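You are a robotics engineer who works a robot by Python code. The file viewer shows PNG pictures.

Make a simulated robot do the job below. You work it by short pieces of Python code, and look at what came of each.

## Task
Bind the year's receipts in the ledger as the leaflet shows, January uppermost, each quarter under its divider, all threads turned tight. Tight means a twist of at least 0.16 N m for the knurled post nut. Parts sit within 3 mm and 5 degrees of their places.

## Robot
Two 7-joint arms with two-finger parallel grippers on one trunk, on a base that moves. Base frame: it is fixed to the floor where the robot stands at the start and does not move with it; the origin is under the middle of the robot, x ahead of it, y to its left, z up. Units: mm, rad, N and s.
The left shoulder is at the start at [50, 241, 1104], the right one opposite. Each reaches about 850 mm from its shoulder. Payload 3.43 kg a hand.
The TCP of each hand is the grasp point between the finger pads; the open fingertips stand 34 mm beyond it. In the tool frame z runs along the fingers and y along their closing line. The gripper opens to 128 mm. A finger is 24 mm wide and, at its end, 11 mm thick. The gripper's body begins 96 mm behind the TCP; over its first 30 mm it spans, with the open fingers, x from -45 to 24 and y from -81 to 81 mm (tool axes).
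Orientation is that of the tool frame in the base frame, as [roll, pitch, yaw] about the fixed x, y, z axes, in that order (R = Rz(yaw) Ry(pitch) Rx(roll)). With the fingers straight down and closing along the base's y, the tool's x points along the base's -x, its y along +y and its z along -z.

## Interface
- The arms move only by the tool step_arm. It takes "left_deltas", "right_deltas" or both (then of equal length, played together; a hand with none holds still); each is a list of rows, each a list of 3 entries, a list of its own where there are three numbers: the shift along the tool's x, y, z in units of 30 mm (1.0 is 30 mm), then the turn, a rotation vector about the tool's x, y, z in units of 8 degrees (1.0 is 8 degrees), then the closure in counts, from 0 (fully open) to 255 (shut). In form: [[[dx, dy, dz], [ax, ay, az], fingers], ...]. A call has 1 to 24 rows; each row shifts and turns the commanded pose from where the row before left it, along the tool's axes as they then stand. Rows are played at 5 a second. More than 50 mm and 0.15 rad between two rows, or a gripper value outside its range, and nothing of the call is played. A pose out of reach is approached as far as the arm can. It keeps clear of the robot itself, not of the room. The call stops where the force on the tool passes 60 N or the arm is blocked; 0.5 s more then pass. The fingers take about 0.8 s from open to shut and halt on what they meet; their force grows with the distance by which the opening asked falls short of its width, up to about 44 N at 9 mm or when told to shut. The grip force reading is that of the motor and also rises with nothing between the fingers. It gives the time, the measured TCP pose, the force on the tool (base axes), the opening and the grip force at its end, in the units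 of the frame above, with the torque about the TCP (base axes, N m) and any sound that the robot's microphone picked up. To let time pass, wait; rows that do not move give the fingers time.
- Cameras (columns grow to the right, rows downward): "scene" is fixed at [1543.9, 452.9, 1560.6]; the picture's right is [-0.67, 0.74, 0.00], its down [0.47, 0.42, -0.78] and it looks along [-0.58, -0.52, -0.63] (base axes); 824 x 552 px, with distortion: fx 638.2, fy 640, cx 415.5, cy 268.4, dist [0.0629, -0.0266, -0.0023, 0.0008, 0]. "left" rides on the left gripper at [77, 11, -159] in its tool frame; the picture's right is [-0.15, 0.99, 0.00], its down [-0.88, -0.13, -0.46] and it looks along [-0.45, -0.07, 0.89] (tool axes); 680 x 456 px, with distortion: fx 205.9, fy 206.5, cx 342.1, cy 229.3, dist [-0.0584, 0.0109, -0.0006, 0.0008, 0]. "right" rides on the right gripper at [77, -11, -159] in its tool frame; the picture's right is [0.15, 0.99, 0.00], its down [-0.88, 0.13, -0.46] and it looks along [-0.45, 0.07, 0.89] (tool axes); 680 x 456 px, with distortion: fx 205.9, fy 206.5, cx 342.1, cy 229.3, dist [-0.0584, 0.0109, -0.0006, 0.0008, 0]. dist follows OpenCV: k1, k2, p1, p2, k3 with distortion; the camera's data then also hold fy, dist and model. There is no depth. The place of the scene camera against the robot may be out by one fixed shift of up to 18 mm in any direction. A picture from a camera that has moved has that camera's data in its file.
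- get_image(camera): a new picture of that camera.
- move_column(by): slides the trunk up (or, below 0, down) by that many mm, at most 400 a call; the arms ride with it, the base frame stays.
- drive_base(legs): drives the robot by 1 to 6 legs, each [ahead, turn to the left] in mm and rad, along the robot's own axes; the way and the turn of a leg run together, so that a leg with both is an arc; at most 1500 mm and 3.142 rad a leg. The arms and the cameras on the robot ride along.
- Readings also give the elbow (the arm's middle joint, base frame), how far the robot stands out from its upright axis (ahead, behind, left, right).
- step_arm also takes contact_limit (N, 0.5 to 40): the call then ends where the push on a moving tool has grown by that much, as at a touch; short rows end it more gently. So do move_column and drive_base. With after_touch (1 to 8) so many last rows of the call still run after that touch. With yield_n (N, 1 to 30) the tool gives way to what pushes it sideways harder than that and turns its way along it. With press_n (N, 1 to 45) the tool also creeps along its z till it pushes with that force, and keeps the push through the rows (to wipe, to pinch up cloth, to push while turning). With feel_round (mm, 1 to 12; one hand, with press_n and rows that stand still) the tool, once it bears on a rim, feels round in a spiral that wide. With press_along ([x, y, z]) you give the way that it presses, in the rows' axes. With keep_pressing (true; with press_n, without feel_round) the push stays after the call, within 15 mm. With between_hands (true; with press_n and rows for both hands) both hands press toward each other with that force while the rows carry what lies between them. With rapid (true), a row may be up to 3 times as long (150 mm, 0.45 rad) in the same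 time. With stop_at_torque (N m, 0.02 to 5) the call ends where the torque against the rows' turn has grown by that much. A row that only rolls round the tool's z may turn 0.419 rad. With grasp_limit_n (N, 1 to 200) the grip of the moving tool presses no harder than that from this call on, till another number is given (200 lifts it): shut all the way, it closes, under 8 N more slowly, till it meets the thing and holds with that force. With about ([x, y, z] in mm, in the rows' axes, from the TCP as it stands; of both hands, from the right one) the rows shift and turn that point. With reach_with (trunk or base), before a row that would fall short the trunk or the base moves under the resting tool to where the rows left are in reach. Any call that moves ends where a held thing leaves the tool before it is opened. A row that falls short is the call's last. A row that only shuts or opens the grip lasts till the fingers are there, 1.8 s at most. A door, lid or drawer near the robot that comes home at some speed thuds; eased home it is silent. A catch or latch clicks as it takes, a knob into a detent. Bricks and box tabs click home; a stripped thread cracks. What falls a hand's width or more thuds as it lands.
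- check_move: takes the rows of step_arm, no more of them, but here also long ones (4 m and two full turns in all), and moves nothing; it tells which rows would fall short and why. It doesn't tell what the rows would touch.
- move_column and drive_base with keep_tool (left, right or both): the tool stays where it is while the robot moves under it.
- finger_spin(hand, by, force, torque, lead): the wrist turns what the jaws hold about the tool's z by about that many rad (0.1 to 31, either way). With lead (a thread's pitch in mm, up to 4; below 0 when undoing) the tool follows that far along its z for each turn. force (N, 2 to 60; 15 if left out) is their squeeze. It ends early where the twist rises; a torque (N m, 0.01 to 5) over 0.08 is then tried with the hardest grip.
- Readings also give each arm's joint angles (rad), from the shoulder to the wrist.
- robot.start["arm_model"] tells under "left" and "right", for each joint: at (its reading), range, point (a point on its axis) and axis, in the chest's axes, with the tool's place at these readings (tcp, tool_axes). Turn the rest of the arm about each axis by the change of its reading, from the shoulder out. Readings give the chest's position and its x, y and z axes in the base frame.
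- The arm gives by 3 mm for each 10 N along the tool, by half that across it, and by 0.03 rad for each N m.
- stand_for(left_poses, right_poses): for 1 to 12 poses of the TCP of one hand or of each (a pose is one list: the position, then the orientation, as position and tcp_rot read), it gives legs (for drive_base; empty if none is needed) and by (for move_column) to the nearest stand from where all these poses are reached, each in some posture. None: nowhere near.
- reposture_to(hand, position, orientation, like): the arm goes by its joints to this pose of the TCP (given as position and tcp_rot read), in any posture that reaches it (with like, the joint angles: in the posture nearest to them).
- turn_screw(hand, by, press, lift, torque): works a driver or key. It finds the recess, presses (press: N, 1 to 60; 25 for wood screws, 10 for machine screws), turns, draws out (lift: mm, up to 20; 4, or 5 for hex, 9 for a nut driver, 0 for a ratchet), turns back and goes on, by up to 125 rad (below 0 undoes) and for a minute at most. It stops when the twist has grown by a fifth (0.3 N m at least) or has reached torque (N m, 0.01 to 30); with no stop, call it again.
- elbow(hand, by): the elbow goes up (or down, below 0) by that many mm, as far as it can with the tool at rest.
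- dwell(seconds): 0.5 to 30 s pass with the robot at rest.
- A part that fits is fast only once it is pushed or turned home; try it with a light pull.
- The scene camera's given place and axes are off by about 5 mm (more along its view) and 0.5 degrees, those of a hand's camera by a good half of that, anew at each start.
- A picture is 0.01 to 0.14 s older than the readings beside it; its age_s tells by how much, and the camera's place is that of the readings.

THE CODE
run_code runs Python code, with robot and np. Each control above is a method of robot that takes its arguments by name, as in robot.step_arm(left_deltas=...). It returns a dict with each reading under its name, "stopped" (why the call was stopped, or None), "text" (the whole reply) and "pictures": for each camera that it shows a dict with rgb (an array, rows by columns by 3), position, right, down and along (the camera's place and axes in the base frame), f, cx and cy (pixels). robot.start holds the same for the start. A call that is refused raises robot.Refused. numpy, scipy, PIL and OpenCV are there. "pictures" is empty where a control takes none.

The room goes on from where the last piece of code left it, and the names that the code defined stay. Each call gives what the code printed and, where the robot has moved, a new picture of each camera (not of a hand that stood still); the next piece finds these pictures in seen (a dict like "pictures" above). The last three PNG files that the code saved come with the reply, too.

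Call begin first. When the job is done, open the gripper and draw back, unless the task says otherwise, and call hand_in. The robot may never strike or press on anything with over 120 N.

Request:
begin()

```text
The code runs in /workdir/runs/start0.
t: 0.0
left_position: [354.9, 114.8, 1216.4]
left_tcp_rot: [-3.14, 0.0, -3.141]
left_wrist_force: [-0.5, 1.0, 0.7]
left_moment: [-0.02, 0.01, 0.01]
left_width: 128.0
left_gripper_force: 0.1
left_joint angles: [2.379, 0.456, -1.504, 1.47, -0.831, 2.011, -1.927]
left_elbow: [249.2, 358.3, 1310.3]
right_position: [337.4, -159.7, 1091.1]
right_tcp_rot: [3.138, -0.002, 3.141]
right_wrist_force: [-0.4, -0.6, -1.3]
right_moment: [0.01, -0.02, 0.05]
right_width: 127.9
right_gripper_force: 0.0
right_joint angles: [1.888, 0.686, -1.157, 1.963, -1.065, 2.011, -1.693]
right_elbow: [286.0, -423.0, 1186.3]
trunk travel left (down, up): [-275.0, 126.0]
robot x, y, heading: [2.6, 1.0, 0.002]
stands out: [399.0, 280.0, 423.0, 491.0]
chest position: [-0.5, 0.4, 1103.7]
chest axes: [[1.0, 0.0, 0.0], [0.0, 1.0, 0.0], [0.0, 0.0, 1.0]]
at 0 s; pictures: scene, right, left
```

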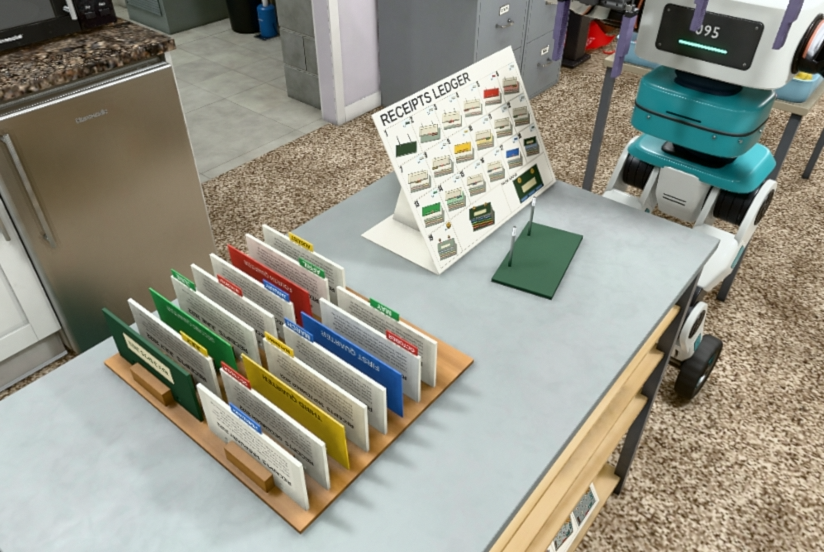

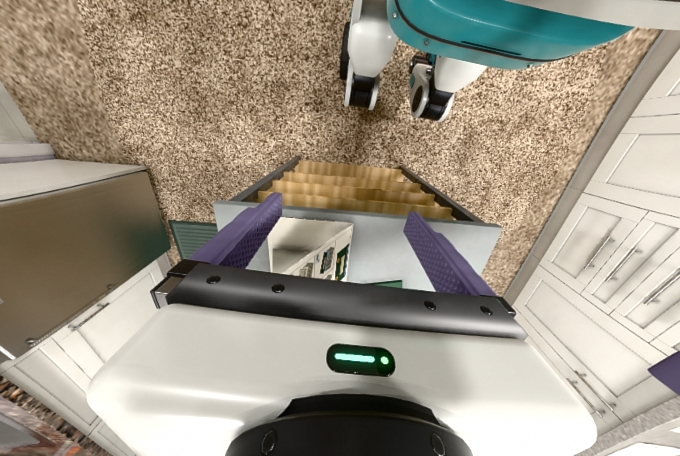

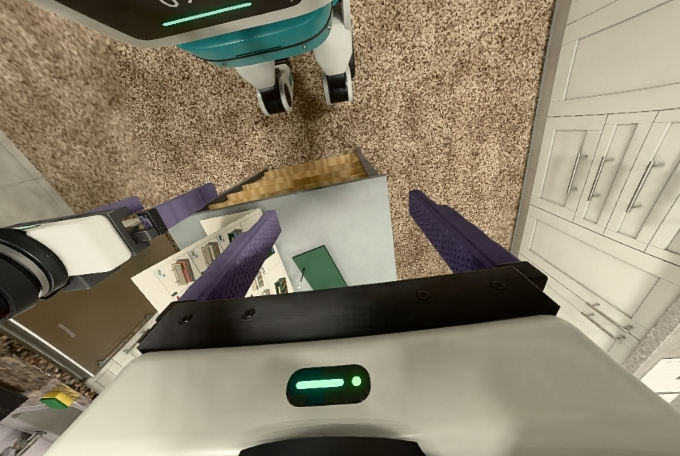

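```python
import numpy as np, cv2, os, json, time
from PIL import Image
print(os.getcwd())
s=robot.start
for k,v in s.items():
    if k not in('pictures','text'): print(k, v)
print(s['pictures'].keys())
for c,p in s['pictures'].items():
    print(c,{k:v for k,v in p.items() if k!='rgb'})
im=s['pictures']['scene']['rgb']
def crop(im,x0,y0,x1,y1,sc,name):
    c=im[y0:y1,x0:x1]
    Image.fromarray(cv2.resize(c,None,fx=sc,fy=sc,interpolation=cv2.INTER_CUBIC)).save(name)
crop(im,350,30,600,310,4,'a.png')
crop(im,90,210,480,540,3,'b.png')
```

```text
/workdir/runs/start0
stopped None
t 0.0
left_position [354.9, 114.8, 1216.4]
left_tcp_rot [-3.14, 0.0, -3.141]
left_wrist_force [-0.5, 1.0, 0.7]
left_moment [-0.02, 0.01, 0.01]
left_width 128.0
left_gripper_force 0.1
left_joint angles [2.379, 0.456, -1.504, 1.47, -0.831, 2.011, -1.927]
left_elbow [249.2, 358.3, 1310.3]
right_position [337.4, -159.7, 1091.1]
right_tcp_rot [3.138, -0.002, 3.141]
right_wrist_force [-0.4, -0.6, -1.3]
right_moment [0.01, -0.02, 0.05]
right_width 127.9
right_gripper_force 0.0
right_joint angles [1.888, 0.686, -1.157, 1.963, -1.065, 2.011, -1.693]
right_elbow [286.0, -423.0, 1186.3]
trunk travel left (down, up) [-275.0, 126.0]
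robot x, y, heading [2.6, 1.0, 0.002]
stands out [399.0, 280.0, 423.0, 491.0]
chest position [-0.5, 0.4, 1103.7]
chest axes [[1.0, 0.0, 0.0], [0.0, 1.0, 0.0], [0.0, 0.0, 1.0]]
arm_model {'left': {'at': [2.37888, 0.45518, -1.50517, 1.47027, -0.8306, 2.00992, -1.92772], 'range': [[-1.15192, 2.96706], [-0.40143, 2.56563], [-2.56563, 2.56563], [0.03491, 2.51327], [-2.86234, 2.86234], [-2.00713, 2.00713], [-3.00197, 3.00197]], 'point': [[50.0, 176.8, 0.0], [50.0, 241.2, 0.0], [107.7, 282.0, 60.4], [247.5, 359.5, 208.5], [289.7, 288.7, 261.6], [354.3, 115.8, 348.5], [354.3, 115.7, 293.5]], 'axis': [[0.0, -1.0, 0.0], [-0.7229, 0.0, 0.6909], [-0.6206, -0.4396, -0.6493], [0.7413, -0.059, -0.6686], [-0.3166, 0.8476, -0.4258], [0.9369, 0.3496, -0.0008], [0.0005, 0.0009, 1.0]], 'slides': [False, False, False, False, False, False, False], 'tcp': [354.2, 115.5, 112.5], 'tool_axes': [[-1.0, -0.0002, 0.0005], [-0.0002, 1.0, -0.0009], [-0.0005, -0.0009, -1.0]]}, 'right': {'at': [1.88827, 0.68574, -1.15803, 1.96367, -1.06465, 2.00992, -1.69262], 'range': [[-1.15192, 2.96706], [-0.40143, 2.56563], [-2.56563, 2.56563], [0.03491, 2.51327], [-2.86234, 2.86234], [-2.00713, 2.00713], [-3.00197, 3.00197]], 'point': [[50.0, -176.7, 0.0], [50.0, -241.1, 0.0], [118.4, -300.0, 22.5], [286.4, -423.3, 86.1], [314.0, -343.4, 135.9], [336.9, -160.4, 223.0], [336.9, -160.3, 168.0]], 'axis': [[0.0, -1.0, 0.0], [0.3121, 0.0, -0.95], [0.7353, -0.6333, 0.2416], [-0.5273, -0.3105, 0.791], [0.112, 0.8974, 0.4269], [-0.9923, 0.1238, 0.0], [0.0002, 0.0019, -1.0]], 'slides': [False, False, False, False, False, False, False], 'tcp': [336.9, -159.9, -13.0], 'tool_axes': [[-1.0, 0.0023, -0.0002], [0.0023, 1.0, 0.0019], [0.0002, 0.0019, -1.0]]}}
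dict_keys(['scene', 'right', 'left'])
scene {'position': array([1543.9,  452.9, 1560.6]), 'right': array([-0.6689,  0.7433,  0.    ]), 'down': array([ 0.4657,  0.4191, -0.7794]), 'along': array([-0.5794, -0.5214, -0.6265]), 'f': 638.2, 'cx': 415.5, 'cy': 268.4, 'fy': 640.0, 'dist': array([ 0.0629, -0.0266, -0.0023,  0.0008,  0.    ]), 'model': 'radial', 'age_s': 0.065}
right {'position': array([ 260.4, -171.8, 1249.6]), 'right': array([-0.1424,  0.9899,  0.002 ]), 'down': array([0.8805, 0.1257, 0.4572]), 'along': array([ 0.4522,  0.0669, -0.8894]), 'f': 205.9, 'cx': 342.1, 'cy': 229.3, 'fy': 206.5, 'dist': array([-0.0584,  0.0109, -0.0006,  0.0008,  0.    ]), 'model': 'radial', 'age_s': 0.039}
left {'position': array([ 277.9,  126.9, 1374.8]), 'right': array([ 0.1457,  0.9894, -0.0014]), 'down': array([ 0.881 , -0.1291,  0.4552]), 'along': array([ 0.4502, -0.0676, -0.8904]), 'f': 205.9, 'cx': 342.1, 'cy': 229.3, 'fy': 206.5, 'dist': array([-0.0584,  0.0109, -0.0006,  0.0008,  0.    ]), 'model': 'radial', 'age_s': 0.024}
at 0 s; pictures: a.png, b.png
```

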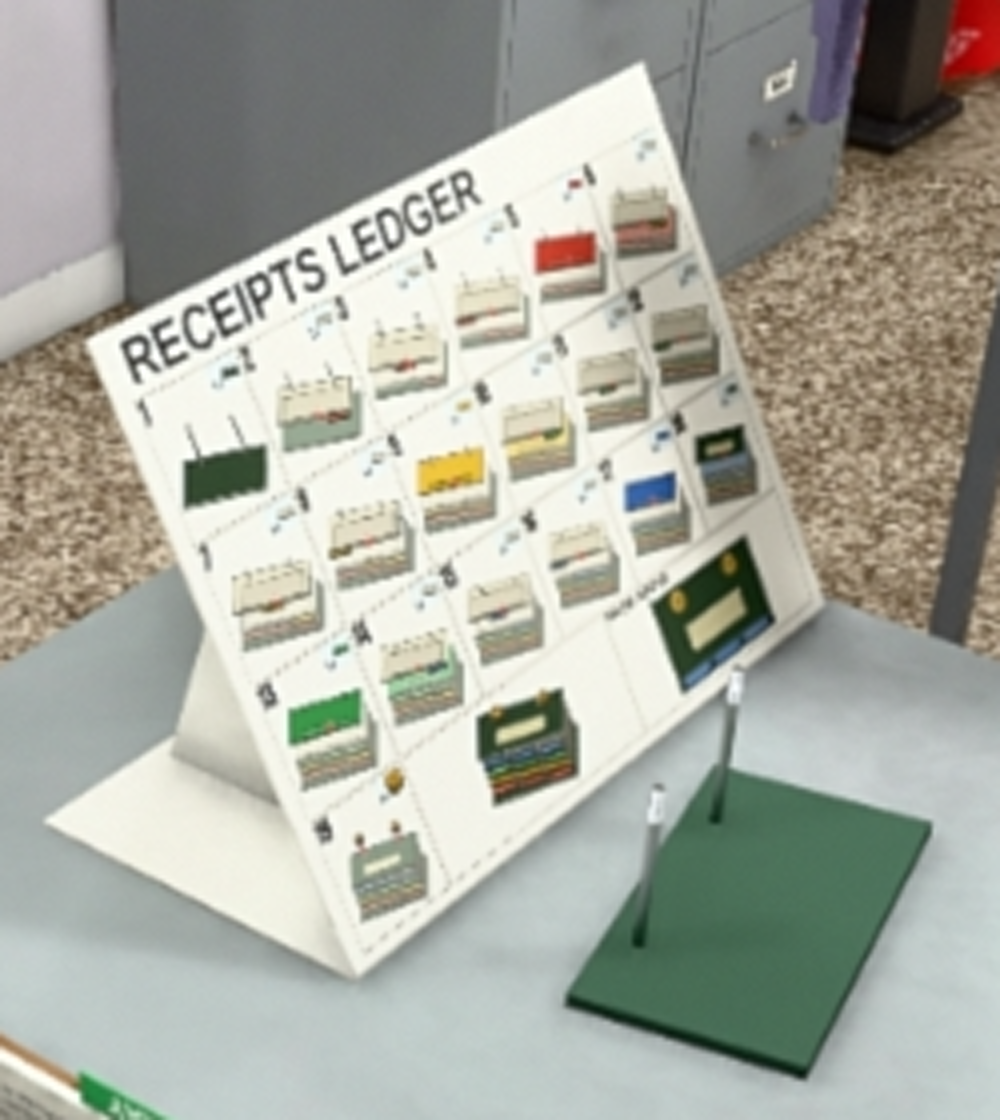

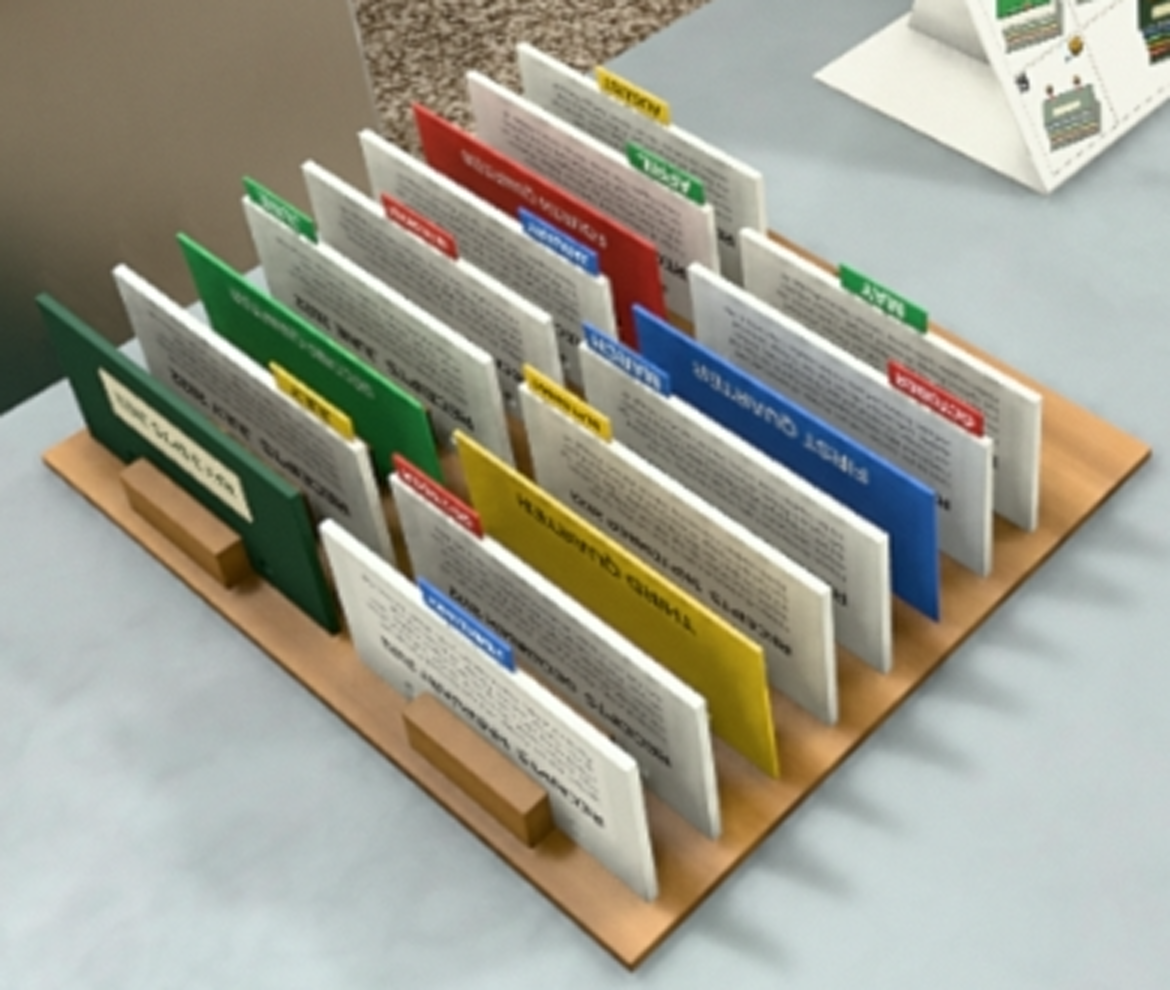

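```python
from scipy.spatial.transform import Rotation as Rot
from scipy.optimize import least_squares
np.set_printoptions(precision=2,suppress=True,linewidth=160)
def Kof(p): return np.array([[p['f'],0,p['cx']],[0,p['fy'],p['cy']],[0,0,1.]])
def Rof(p):
    M=np.array([p['right'],p['down'],p['along']],float).T
    U,_,V=np.linalg.svd(M); return U@V
def undist(p,uv):
    uv=np.array(uv,float).reshape(-1,1,2)
    return cv2.undistortPointsIter(uv,Kof(p),np.array(p['dist'],float),None,None,(3,100,1e-9)).reshape(-1,2)
def ray(p,uv):
    n=undist(p,uv)[0]
    d=Rof(p)@np.array([n[0],n[1],1.]); return np.array(p['position'],float),d/np.linalg.norm(d)
def proj(p,X):
    X=np.array(X,float).reshape(-1,3)
    Xc=(X-p['position'])@Rof(p)
    uv,_=cv2.projectPoints(Xc,np.zeros(3),np.zeros(3),Kof(p),np.array(p['dist'],float))
    return uv.reshape(-1,2)
def onz(p,uv,z):
    o,d=ray(p,uv); return o+d*(z-o[2])/d[2]
def tri(obs):
    A=np.zeros((3,3));b=np.zeros(3)
    for p,uv in obs:
        o,d=ray(p,uv);M=np.eye(3)-np.outer(d,d);A+=M;b+=M@o
    X=np.linalg.solve(A,b)
    return X,[np.round(proj(p,X)[0]-uv,1) for p,uv in obs]
P0=s['pictures']
print(tri([(P0['scene'],(718,239)),(P0['left'],(387,176)),(P0['right'],(500,227))]))
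print(tri([(P0['scene'],(583,235.5)),(P0['left'],(325,245))]))
print(tri([(P0['scene'],(555,181)),(P0['right'],(353,225))]))
```

```text
(array([415.18, 221.13, 832.61]), [array([ 3.9, -0.1]), array([-1.5,  0.6]), array([-1.4,  0.1])])
(array([592.3 ,  26.97, 842.62]), [array([0.3, 0.2]), array([-0.2,  0.1])])
(array([ 454.93, -120.59,  841.44]), [array([0.9, 0.2]), array([-0.9,  0.3])])
at 0 s; pictures: none, as the robot has not moved
```

```python
sc=P0['scene']
for n,uv in dict(tabNL=(718,239),tabLedge=(487,552),tabFarR=(0,400),tabR2=(395,172),tabR3=(292,229),ledA=(583,237),ledB=(551,298),ledC=(492,281),ledD=(531,223),post1=(510,265),post2=(529,235),leafA=(439,274),leafB=(556,181),leafC=(362,235),rack1=(474,362),rack2=(301,533),rack3=(105,364)).items():
    print(n,onz(sc,uv,837))
print(onz(P0['right'],(214,202),837),onz(P0['right'],(500,227),837))
print(onz(P0['left'],(387,176),837),onz(P0['left'],(395,280),837))
crop(P0['left']['rgb'],100,140,420,330,4,'a.png')
crop(P0['right']['rgb'],150,140,520,330,3,'b.png')
```

```text
tabNL [427.17 217.23 837.  ]
tabLedge [1208.62  262.48  837.  ]
tabFarR [1490.14 -387.47  837.  ]
tabR2 [ 651.97 -411.04  837.  ]
tabR3 [ 945.25 -410.57  837.  ]
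ledA [589.02  25.46 837.  ]
ledB [780.01  76.44 837.  ]
ledC [810.79 -25.23 837.  ]
ledD [615.78 -74.97 837.  ]
post1 [752.53 -28.06 837.  ]
post2 [652.1  -55.02 837.  ]
leafA [ 858.46 -107.34  837.  ]
leafB [ 447.38 -124.45  837.  ]
leafC [ 867.56 -294.94  837.  ]
rack1 [984.35  69.69 837.  ]
rack2 [1337.87   84.44  837.  ]
rack3 [1359.63 -343.51  837.  ]
[ 444.08 -423.58  837.  ] [412.83 220.21 837.  ]
[413.   224.39 837.  ] [765.7 235.  837. ]
at 0 s; pictures: a.png, b.png
```

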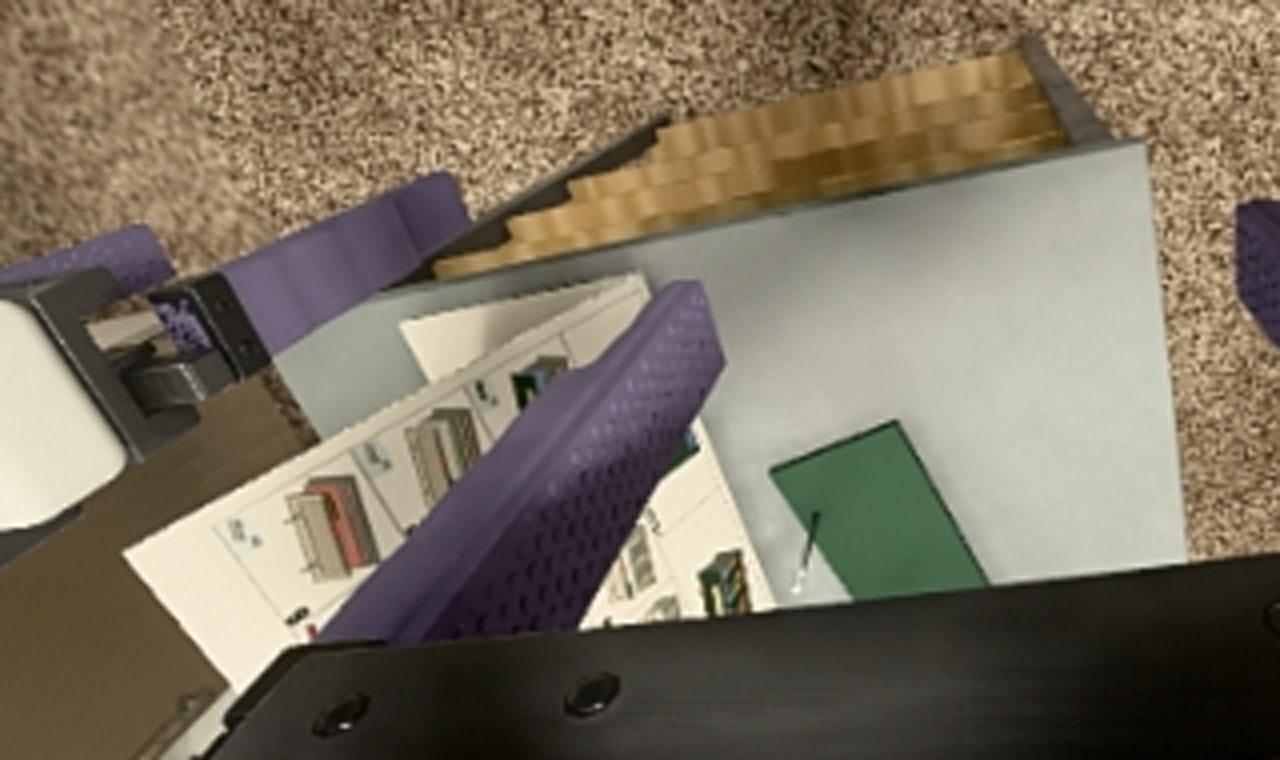

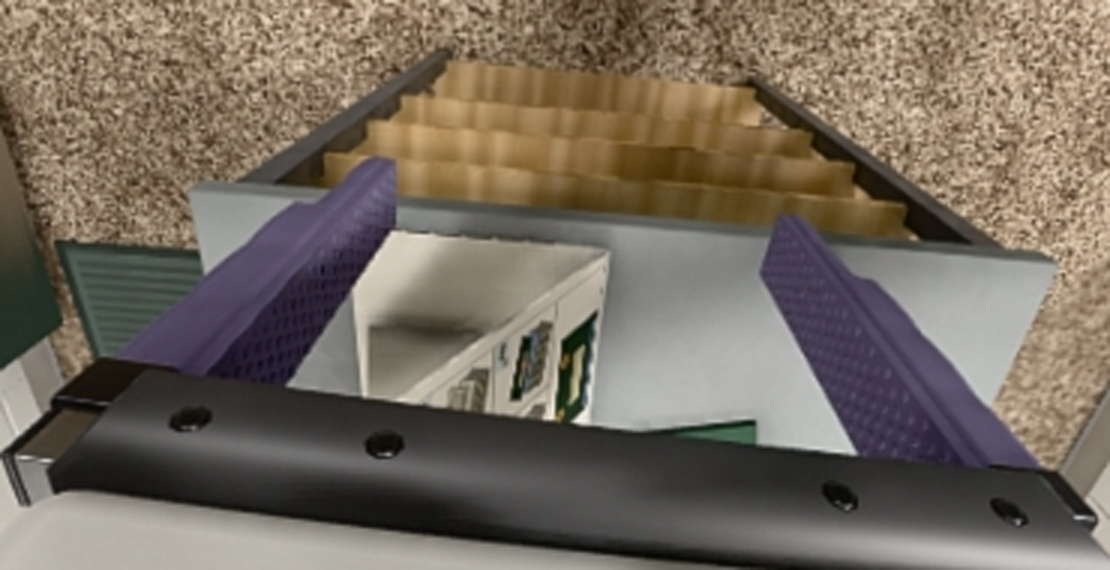

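```python
L=P0['left'];Rr=P0['right']
for uv in [(567,0),(550,70),(535,150),(515,245)]: print('cab',uv,onz(L,uv,0))
for uv in [(650,60),(610,120),(560,200),(515,280)]: print('cabR',uv,onz(Rr,uv,0))
for uv in [(358,150),(275,112),(338,100)]: print(uv,onz(L,uv,0))
for uv in [(690,398),(615,492)]: print('scene',uv,onz(sc,uv,0))
crop(L['rgb'],340,0,680,456,2,'a.png')
crop(Rr['rgb'],340,0,680,456,2,'b.png')
```

```text
cab (567, 0) [-136.96 1324.8     0.  ]
cab (550, 70) [ 147.38 1329.64    0.  ]
cab (535, 150) [ 582.39 1353.26    0.  ]
cab (515, 245) [1317.86 1387.26    0.  ]
cabR (650, 60) [-273.47 1326.72    0.  ]
cabR (610, 120) [ -11.13 1335.42    0.  ]
cabR (560, 200) [ 471.69 1339.15    0.  ]
cabR (515, 280) [1157.94 1391.77    0.  ]
(358, 150) [433.14 203.34   0.  ]
(275, 112) [ 145.77 -257.85    0.  ]
(338, 100) [142.6  120.53   0.  ]
scene (690, 398) [  8.66 210.39   0.  ]
scene (615, 492) [455.67 197.42   0.  ]
at 0 s; pictures: a.png, b.png
```

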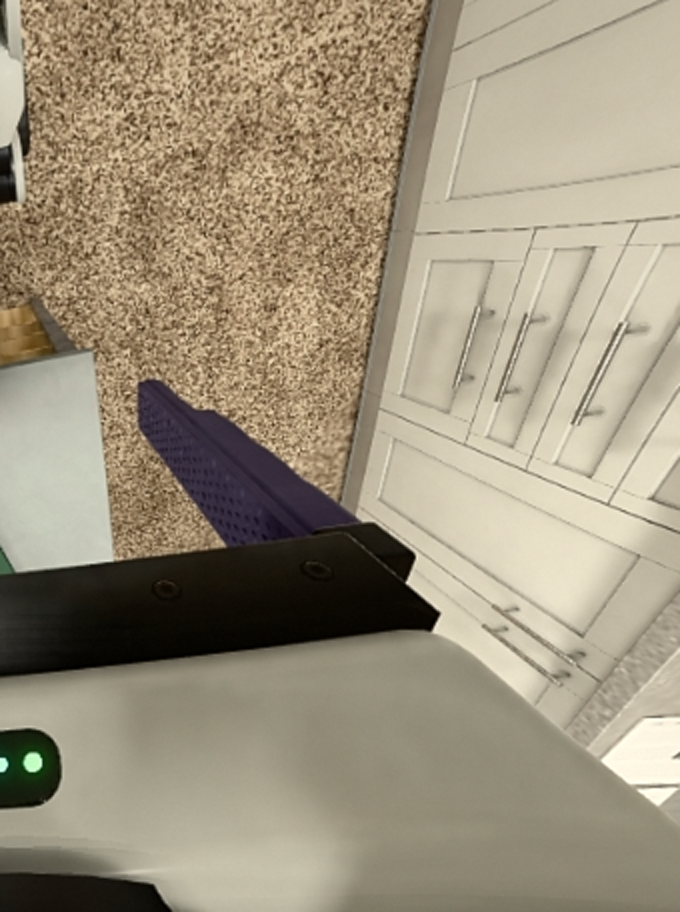

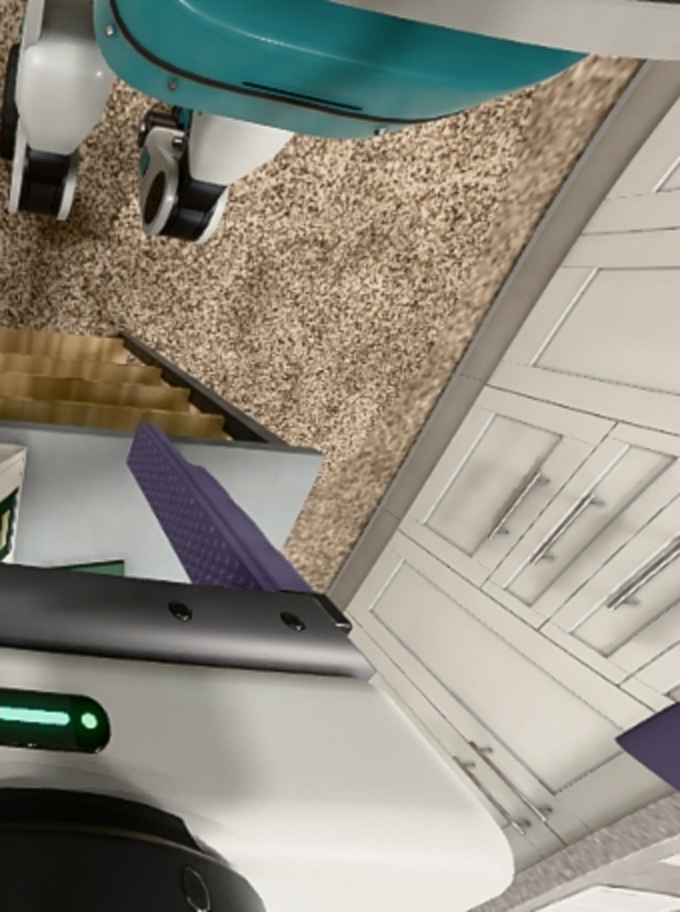

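```python
print(tri([(sc,(510,46)),(L,(131,278))]))
for uv in [(722,300),(804,178),(587,192)]: print(uv,onz(sc,uv,0))
crop(sc['rgb'],540,0,824,420,2.5,'a.png')

ST=dict(s)
GR={'left':0,'right':0}
def upd(r):
    for k,v in r.items():
        if k not in('pictures',): ST[k]=v
    return r
def pose(h):
    return np.array(ST[h+'_position'],float), Rot.from_euler('xyz',ST[h+'_tcp_rot']).as_matrix()
def mkR(z,y):
    z=np.array(z,float);z/=np.linalg.norm(z);y=np.array(y,float);y=y-z*(y@z);y/=np.linalg.norm(y)
    return np.array([np.cross(y,z),y,z]).T
def eul(R): return Rot.from_matrix(R).as_euler('xyz').tolist()
def rows_between(p0,R0,p1,R1,g,mm=35,rad=0.12,n=None):
    rv=Rot.from_matrix(R0.T@R1).as_rotvec()
    if n is None: n=int(max(1,np.ceil(np.linalg.norm(p1-p0)/mm),np.ceil(np.linalg.norm(rv)/rad)))
    rows=[];R=R0.copy();dR=Rot.from_rotvec(rv/n).as_matrix()
    for i in range(n):
        d=R.T@((p1-p0)/n)
        rows.append([(d/30).tolist(),(rv/n/np.radians(8)).tolist(),g]);R=R@dR
    return rows
def brief(h,r=None):
    print(h,'t',ST['t'],'p',ST[h+'_position'],'rot',ST[h+'_tcp_rot'],'F',ST[h+'_wrist_force'],'M',ST[h+'_moment'],'w',ST[h+'_width'],'gf',ST[h+'_gripper_force'],'stop',ST.get('stopped'))
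def play(h,rows,**kw):
    r=None
    for i in range(0,len(rows),24):
        r=upd(robot.step_arm(**{h+'_deltas':rows[i:i+24]},**kw))
        if r['stopped']: print('STOPPED',r['stopped']);break
    return r
def goto(h,p=None,R=None,g=None,mm=35,rad=0.12,n=None,**kw):
    p0,R0=pose(h)
    p=p0 if p is None else np.array(p,float); R=R0 if R is None else R
    if g is not None: GR[h]=g
    return play(h,rows_between(p0,R0,p,R,GR[h],mm,rad,n),**kw)
def chk(h,ws):
    p0,R0=pose(h);rows=[]
    for p,R in ws:
        p=np.array(p,float);rows+=rows_between(p0,R0,p,R,GR[h],150,0.5);p0,R0=p,R
    r=robot.check_move(**{h+'_deltas':rows});return r['text']
print(chk('right',[([300,-160,1250],pose('right')[1])]))
```

```text
(array([ 454.81, -275.27, 1100.85]), [array([-1.5, -3.9]), array([ 5.2, -2.7])])
(722, 300) [-505.97  104.07    0.  ]
(804, 178) [-1586.72    43.73     0.  ]
(587, 192) [-831.71 -635.47    0.  ]
every row is in reach
at 0 s; pictures: scene, a.png
```

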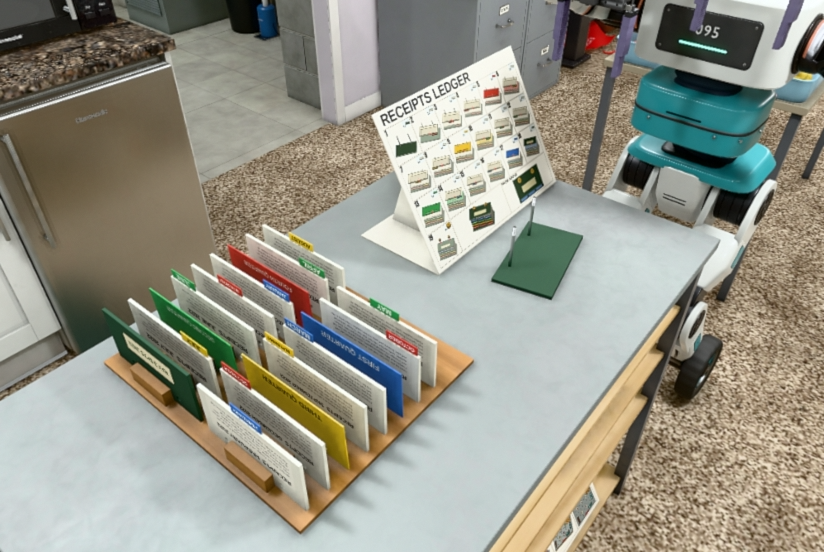

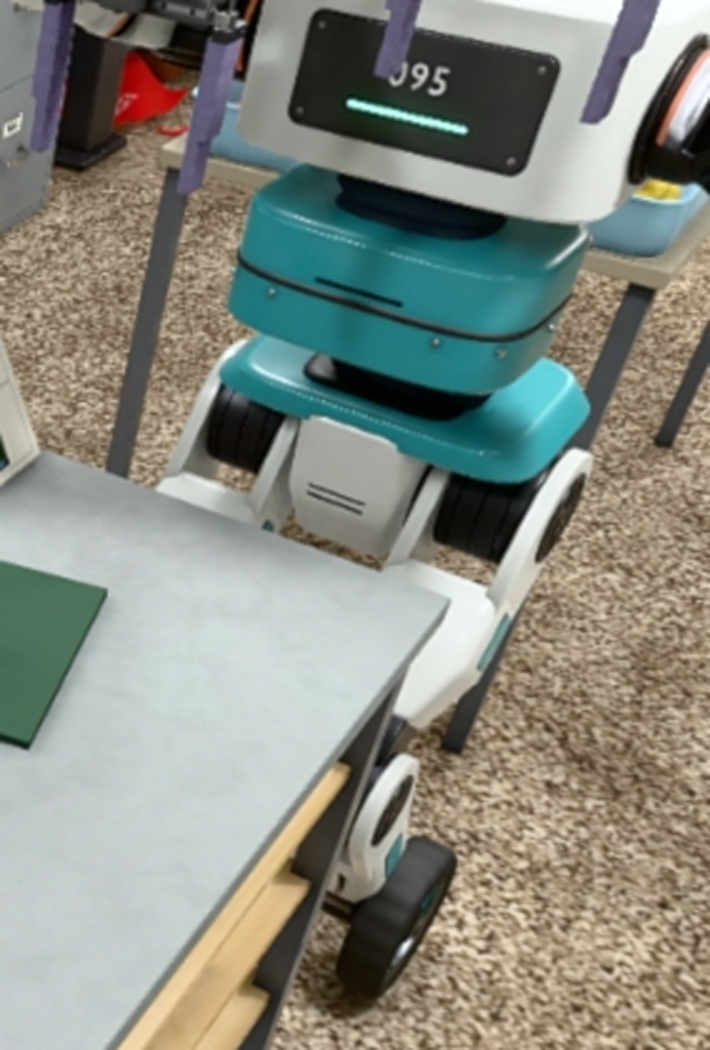

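```python
upd(robot.move_column(by=100))
brief('left');brief('right')
goto('right',[330,-130,1290])
a=np.radians(50)
Rl=mkR([np.sin(a),0,-np.cos(a)],[0,1,0])
print(chk('left',[([480,150,1330],Rl)]))
goto('left',[480,150,1330],Rl)
brief('left');brief('right');print(ST['stands out'],ST['left_elbow'],ST['right_elbow'])
```

```text
left t 1.8 p [354.2, 115.7, 1315.2] rot [-3.14, 0.0, -3.141] F [0.4, -0.4, -1.0] M [-0.04, 0.0, -0.01] w 128.0 gf 0.0 stop None
right t 1.8 p [337.9, -160.1, 1189.5] rot [3.138, -0.002, 3.139] F [-0.2, -0.3, 0.2] M [0.02, -0.01, 0.01] w 127.9 gf 0.0 stop None
every row is in reach
left t 5.0 p [480.5, 151.6, 1330.6] rot [-3.132, 0.869, -3.135] F [-0.8, 0.1, 0.6] M [0.01, 0.0, -0.02] w 128.0 gf 0.0 stop None
right t 5.0 p [330.7, -130.8, 1292.1] rot [3.138, -0.002, 3.141] F [-0.6, -0.7, 1.6] M [0.0, 0.01, -0.01] w 127.9 gf 0.0 stop None
[514.0, 280.0, 486.0, 451.0] [197.0, 423.4, 1408.0] [257.2, -383.4, 1385.1]
at 5 s; pictures: scene, right, left
```

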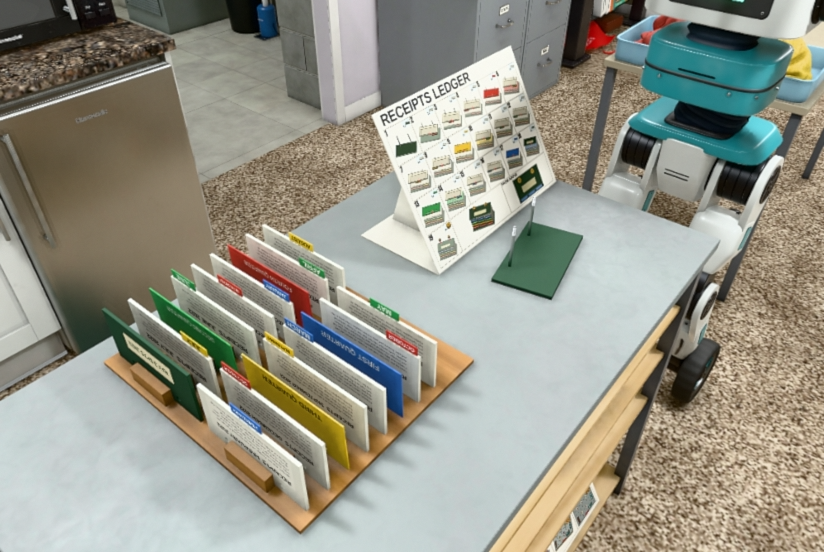

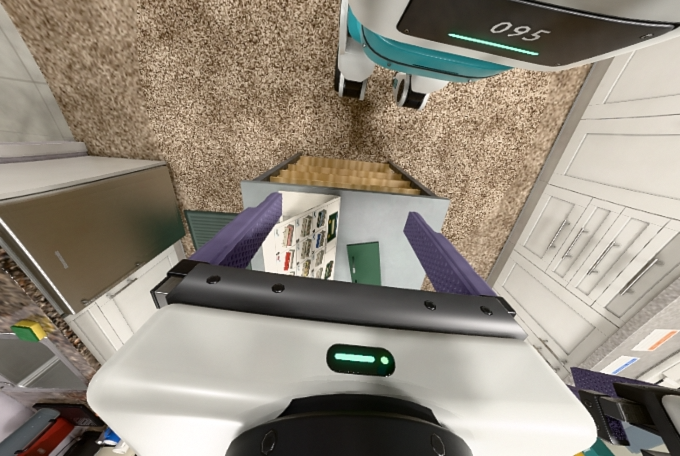

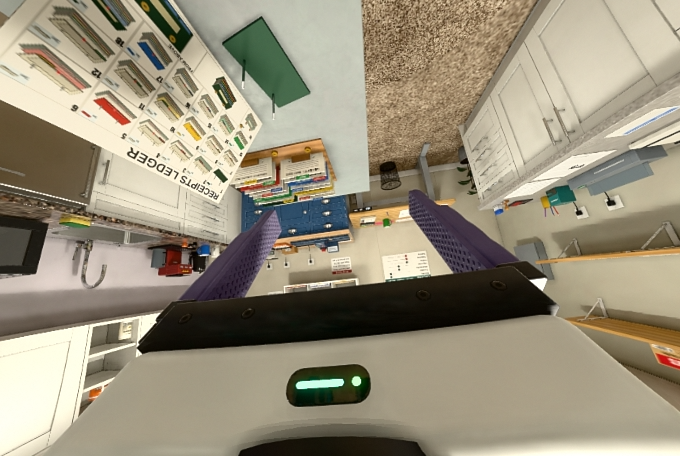

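```python
L1=seen['left']
def crop(im,x0,y0,x1,y1,sc,name,flip=False):
    c=im[y0:y1,x0:x1]
    c=cv2.resize(c,None,fx=sc,fy=sc,interpolation=cv2.INTER_CUBIC)
    if flip:c=c[::-1,::-1]
    Image.fromarray(np.ascontiguousarray(c)).save(name)
crop(L1['rgb'],200,0,420,260,4,'a.png',True)
crop(L1['rgb'],400,0,680,330,3,'b.png',True)
for uv in [(275,153),(308,150)]: print(onz(L1,uv,850))
for uv in [(460,140),(540,0)]: print(onz(L1,uv,0))
for uv in [(368,192),(362,0)]: print(onz(L1,uv,837))
for uv in [(482,207),(680,95)]: print(onz(L1,uv,900))
```

```text
[1029.62 -129.83  850.  ]
[1045.52    5.93  850.  ]
[2457.41 1481.03    0.  ]
[1177.45 1355.63    0.  ]
[1612.06  272.71  837.  ]
[595.87 233.11 837.  ]
[2156.   1322.68  900.  ]
[ 964.87 1332.36  900.  ]
at 5 s; pictures: a.png, b.png
```

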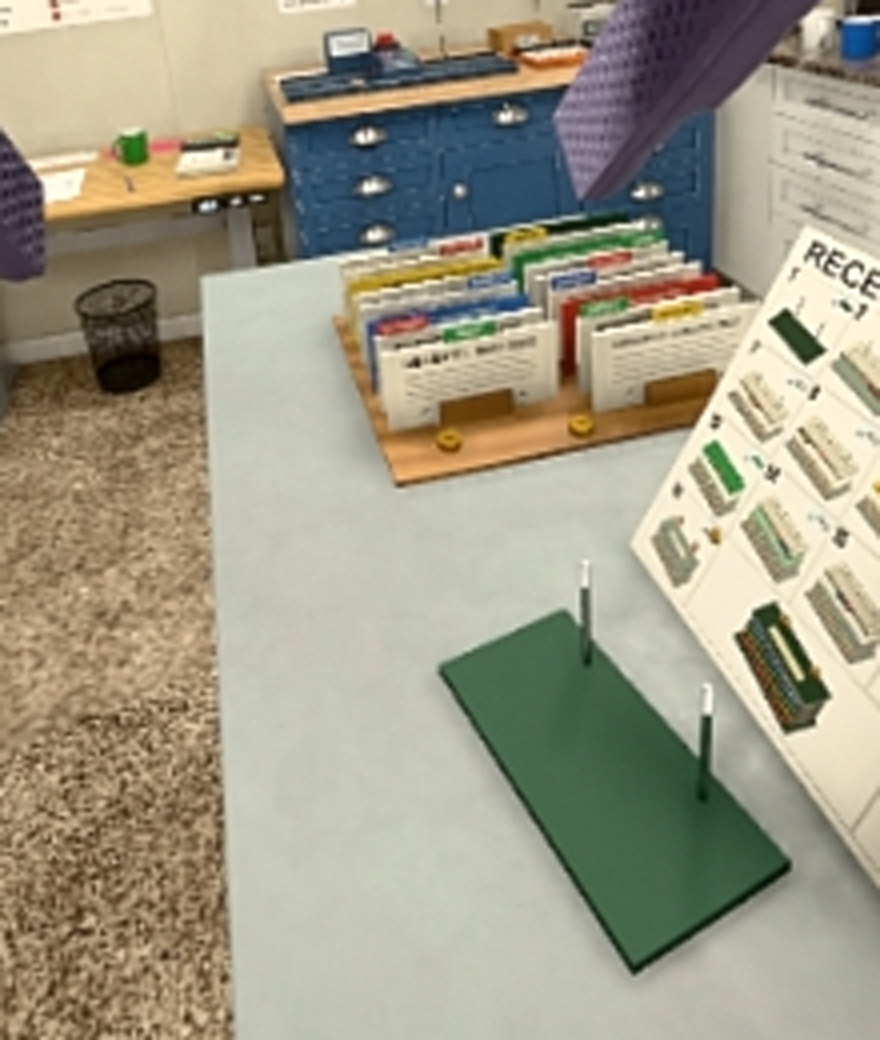

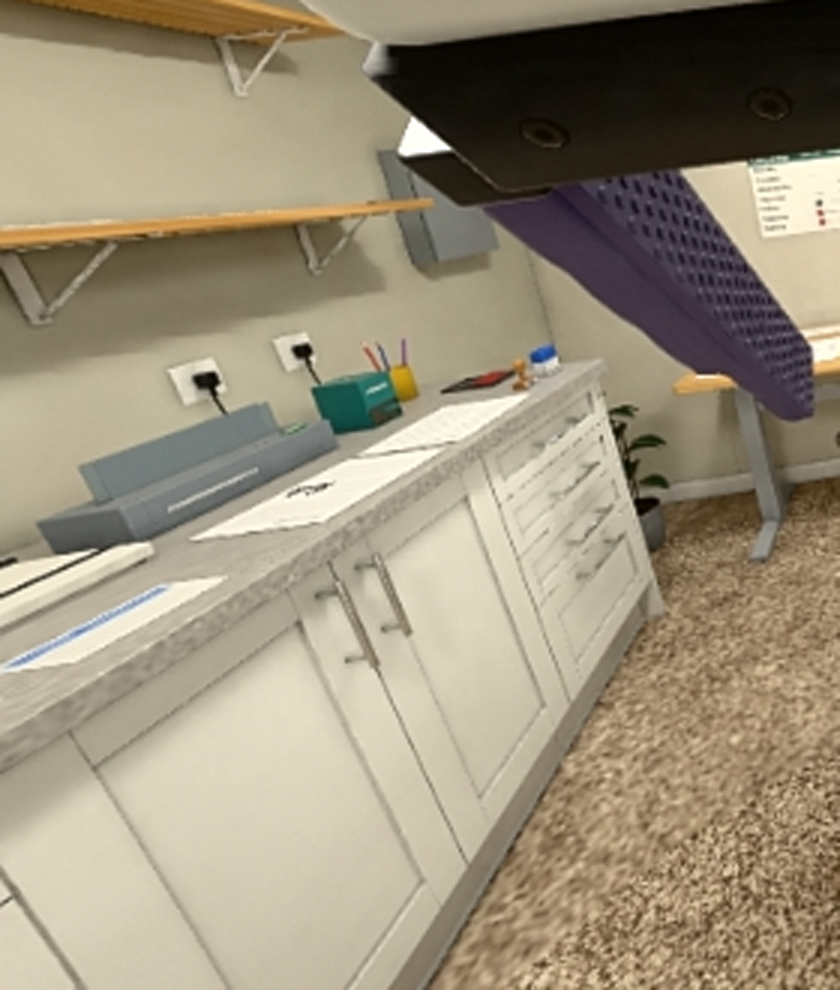

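```python
goto('left',[400,150,1330],mkR([0.4,0,-1],[0,1,0]))
r=upd(robot.drive_base(legs=[[0,np.pi/2],[740,0],[0,-np.pi/2+0.045]]))
print(r['text'])
```

```text
t: 17.9
left_position: [419.4, 882.0, 1329.3]
left_tcp_rot: [3.133, 0.385, 3.131]
left_wrist_force: [0.7, -0.1, 0.2]
left_moment: [-0.02, 0.0, 0.01]
left_width: 128.0
left_gripper_force: 0.0
left_joint angles: [2.519, 0.595, -1.604, 1.649, -1.077, 1.812, -2.039]
left_elbow: [228.9, 1132.0, 1422.5]
right_position: [346.8, 602.8, 1292.8]
right_tcp_rot: [3.139, -0.001, 3.136]
right_wrist_force: [-0.3, -0.6, 0.0]
right_moment: [-0.03, 0.0, -0.01]
right_width: 127.9
right_gripper_force: 0.1
right_joint angles: [2.283, 0.546, -1.374, 1.655, -0.848, 2.016, -1.794]
right_elbow: [271.3, 349.4, 1386.5]
trunk travel left (down, up): [-375.0, 26.0]
robot x, y, heading: [18.5, 734.0, -0.001]
stands out: [424.0, 280.0, 459.0, 451.0]
chest position: [17.4, 735.8, 1202.6]
chest axes: [[1.0, -0.0043, 0.0], [0.0043, 1.0, 0.0002], [0.0, -0.0002, 1.0]]
at 18 s; pictures: scene, right, left
```

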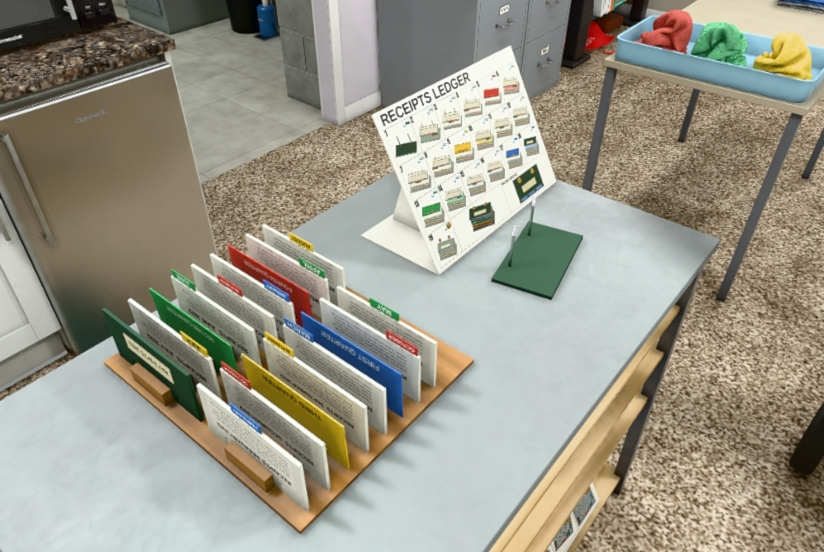

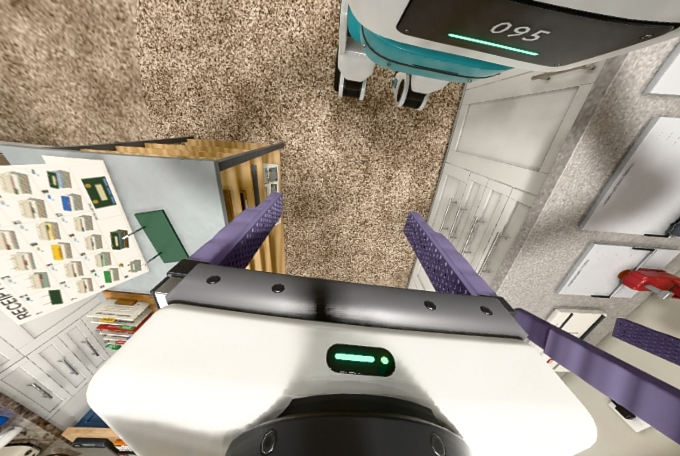

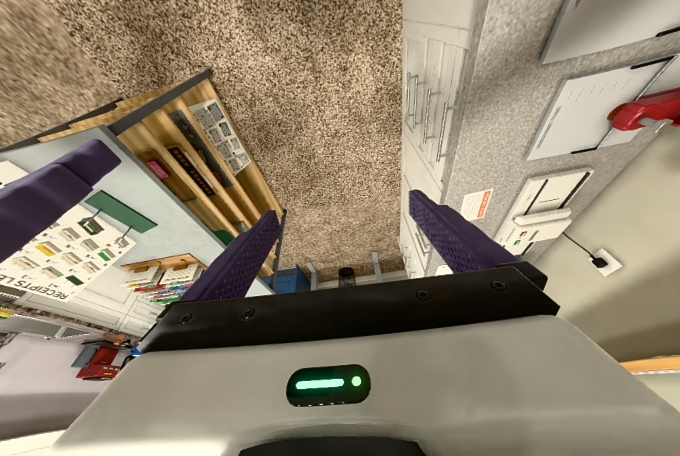

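```python
r=upd(robot.drive_base(legs=[[850,0.03],[0,-np.pi/2]]))
print(r['text'])
```

```text
t: 26.3
left_position: [1032.1, 353.3, 1330.8]
left_tcp_rot: [3.137, 0.384, 1.597]
left_wrist_force: [-0.5, 0.4, 0.3]
left_moment: [-0.02, 0.01, 0.02]
left_width: 128.0
left_gripper_force: 0.1
left_joint angles: [2.517, 0.595, -1.604, 1.649, -1.077, 1.812, -2.039]
left_elbow: [1278.5, 552.6, 1423.2]
right_position: [751.5, 414.1, 1292.0]
right_tcp_rot: [3.14, 0.001, 1.598]
right_wrist_force: [-0.2, 0.4, 0.1]
right_moment: [0.01, -0.02, -0.01]
right_width: 127.9
right_gripper_force: 0.0
right_joint angles: [2.281, 0.546, -1.372, 1.655, -0.848, 2.018, -1.794]
right_elbow: [494.0, 483.0, 1385.8]
trunk travel left (down, up): [-375.0, 26.0]
robot x, y, heading: [870.5, 747.6, -1.542]
stands out: [424.0, 280.0, 460.0, 451.0]
chest position: [871.4, 748.6, 1203.7]
chest axes: [[0.0303, -0.9995, 0.0], [0.9995, 0.0303, -0.0001], [0.0001, 0.0, 1.0]]
at 26 s; pictures: scene, right, left
```

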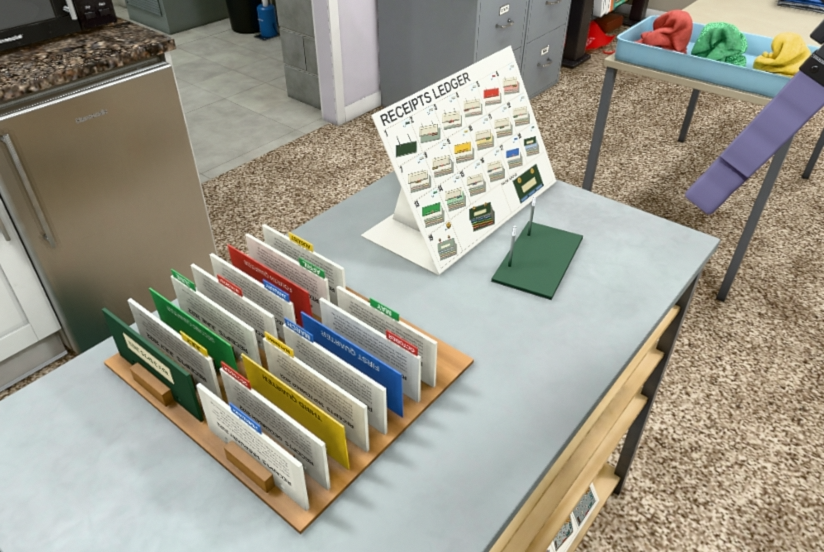

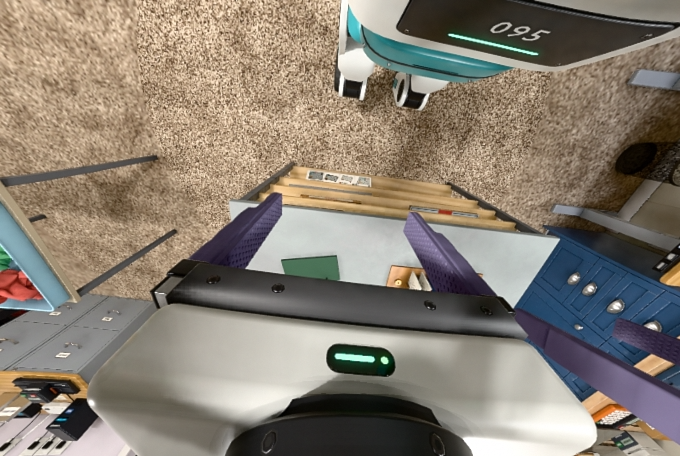

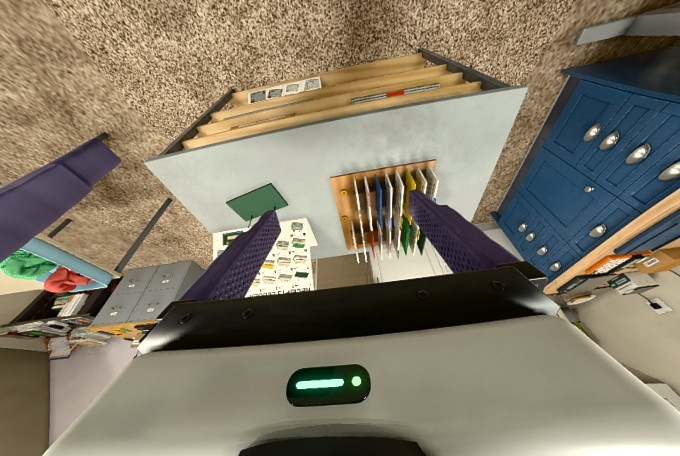

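```python
r=upd(robot.drive_base(legs=[[200,0]]))
print(r['stopped'],ST['robot x, y, heading'])
def tiltR(a,yaw=0):
    # tool pointing down, tipped by a toward -y (rotated by yaw); camera on the robot's side
    Rz=Rot.from_euler('z',yaw).as_matrix()
    return Rz@mkR([0,-np.sin(a),-np.cos(a)],[1,0,0])
print(pose('right')[1],tiltR(0))
Rt=tiltR(np.radians(40))
print(chk('right',[([680,0,1050],Rt)]))
```

```text
None [877.3, 546.4, -1.54]
[[-0.03  1.    0.  ]
 [ 1.    0.03 -0.  ]
 [-0.    0.   -1.  ]] [[ 0.  1.  0.]
 [ 1.  0.  0.]
 [ 0.  0. -1.]]
every row is in reach
at 28 s; pictures: scene, right, left
```

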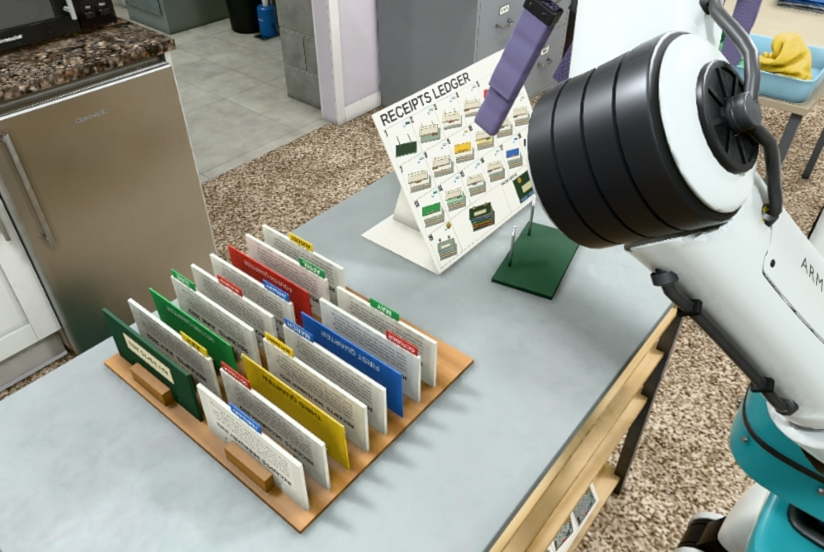

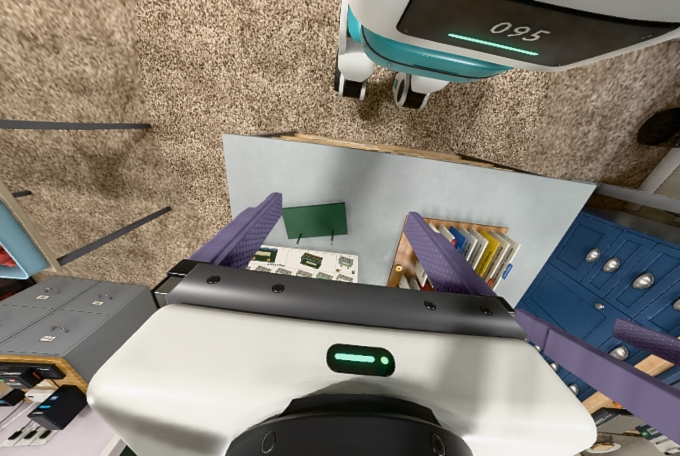

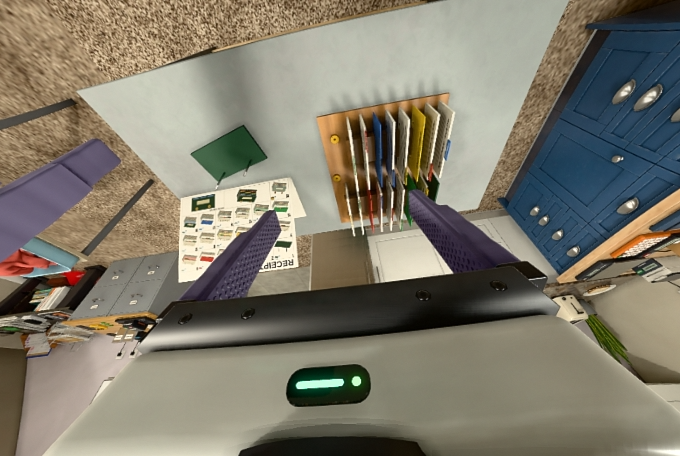

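```python
Rt=tiltR(np.radians(55))
goto('right',[680,60,1180],tiltR(np.radians(35)))
goto('right',[665,-100,1060],Rt)
brief('right')
p=robot.get_image(camera='right')['pictures']['right']
crop(p['rgb'],100,0,580,300,3,'a.png',True)
```

```text
right t 31.7 p [665.5, -99.3, 1062.1] rot [-3.129, 0.964, 1.58] F [-0.6, 0.1, 0.1] M [0.0, 0.01, 0.0] w 127.9 gf 0.0 stop None
at 32 s; pictures: scene, right, a.png
```

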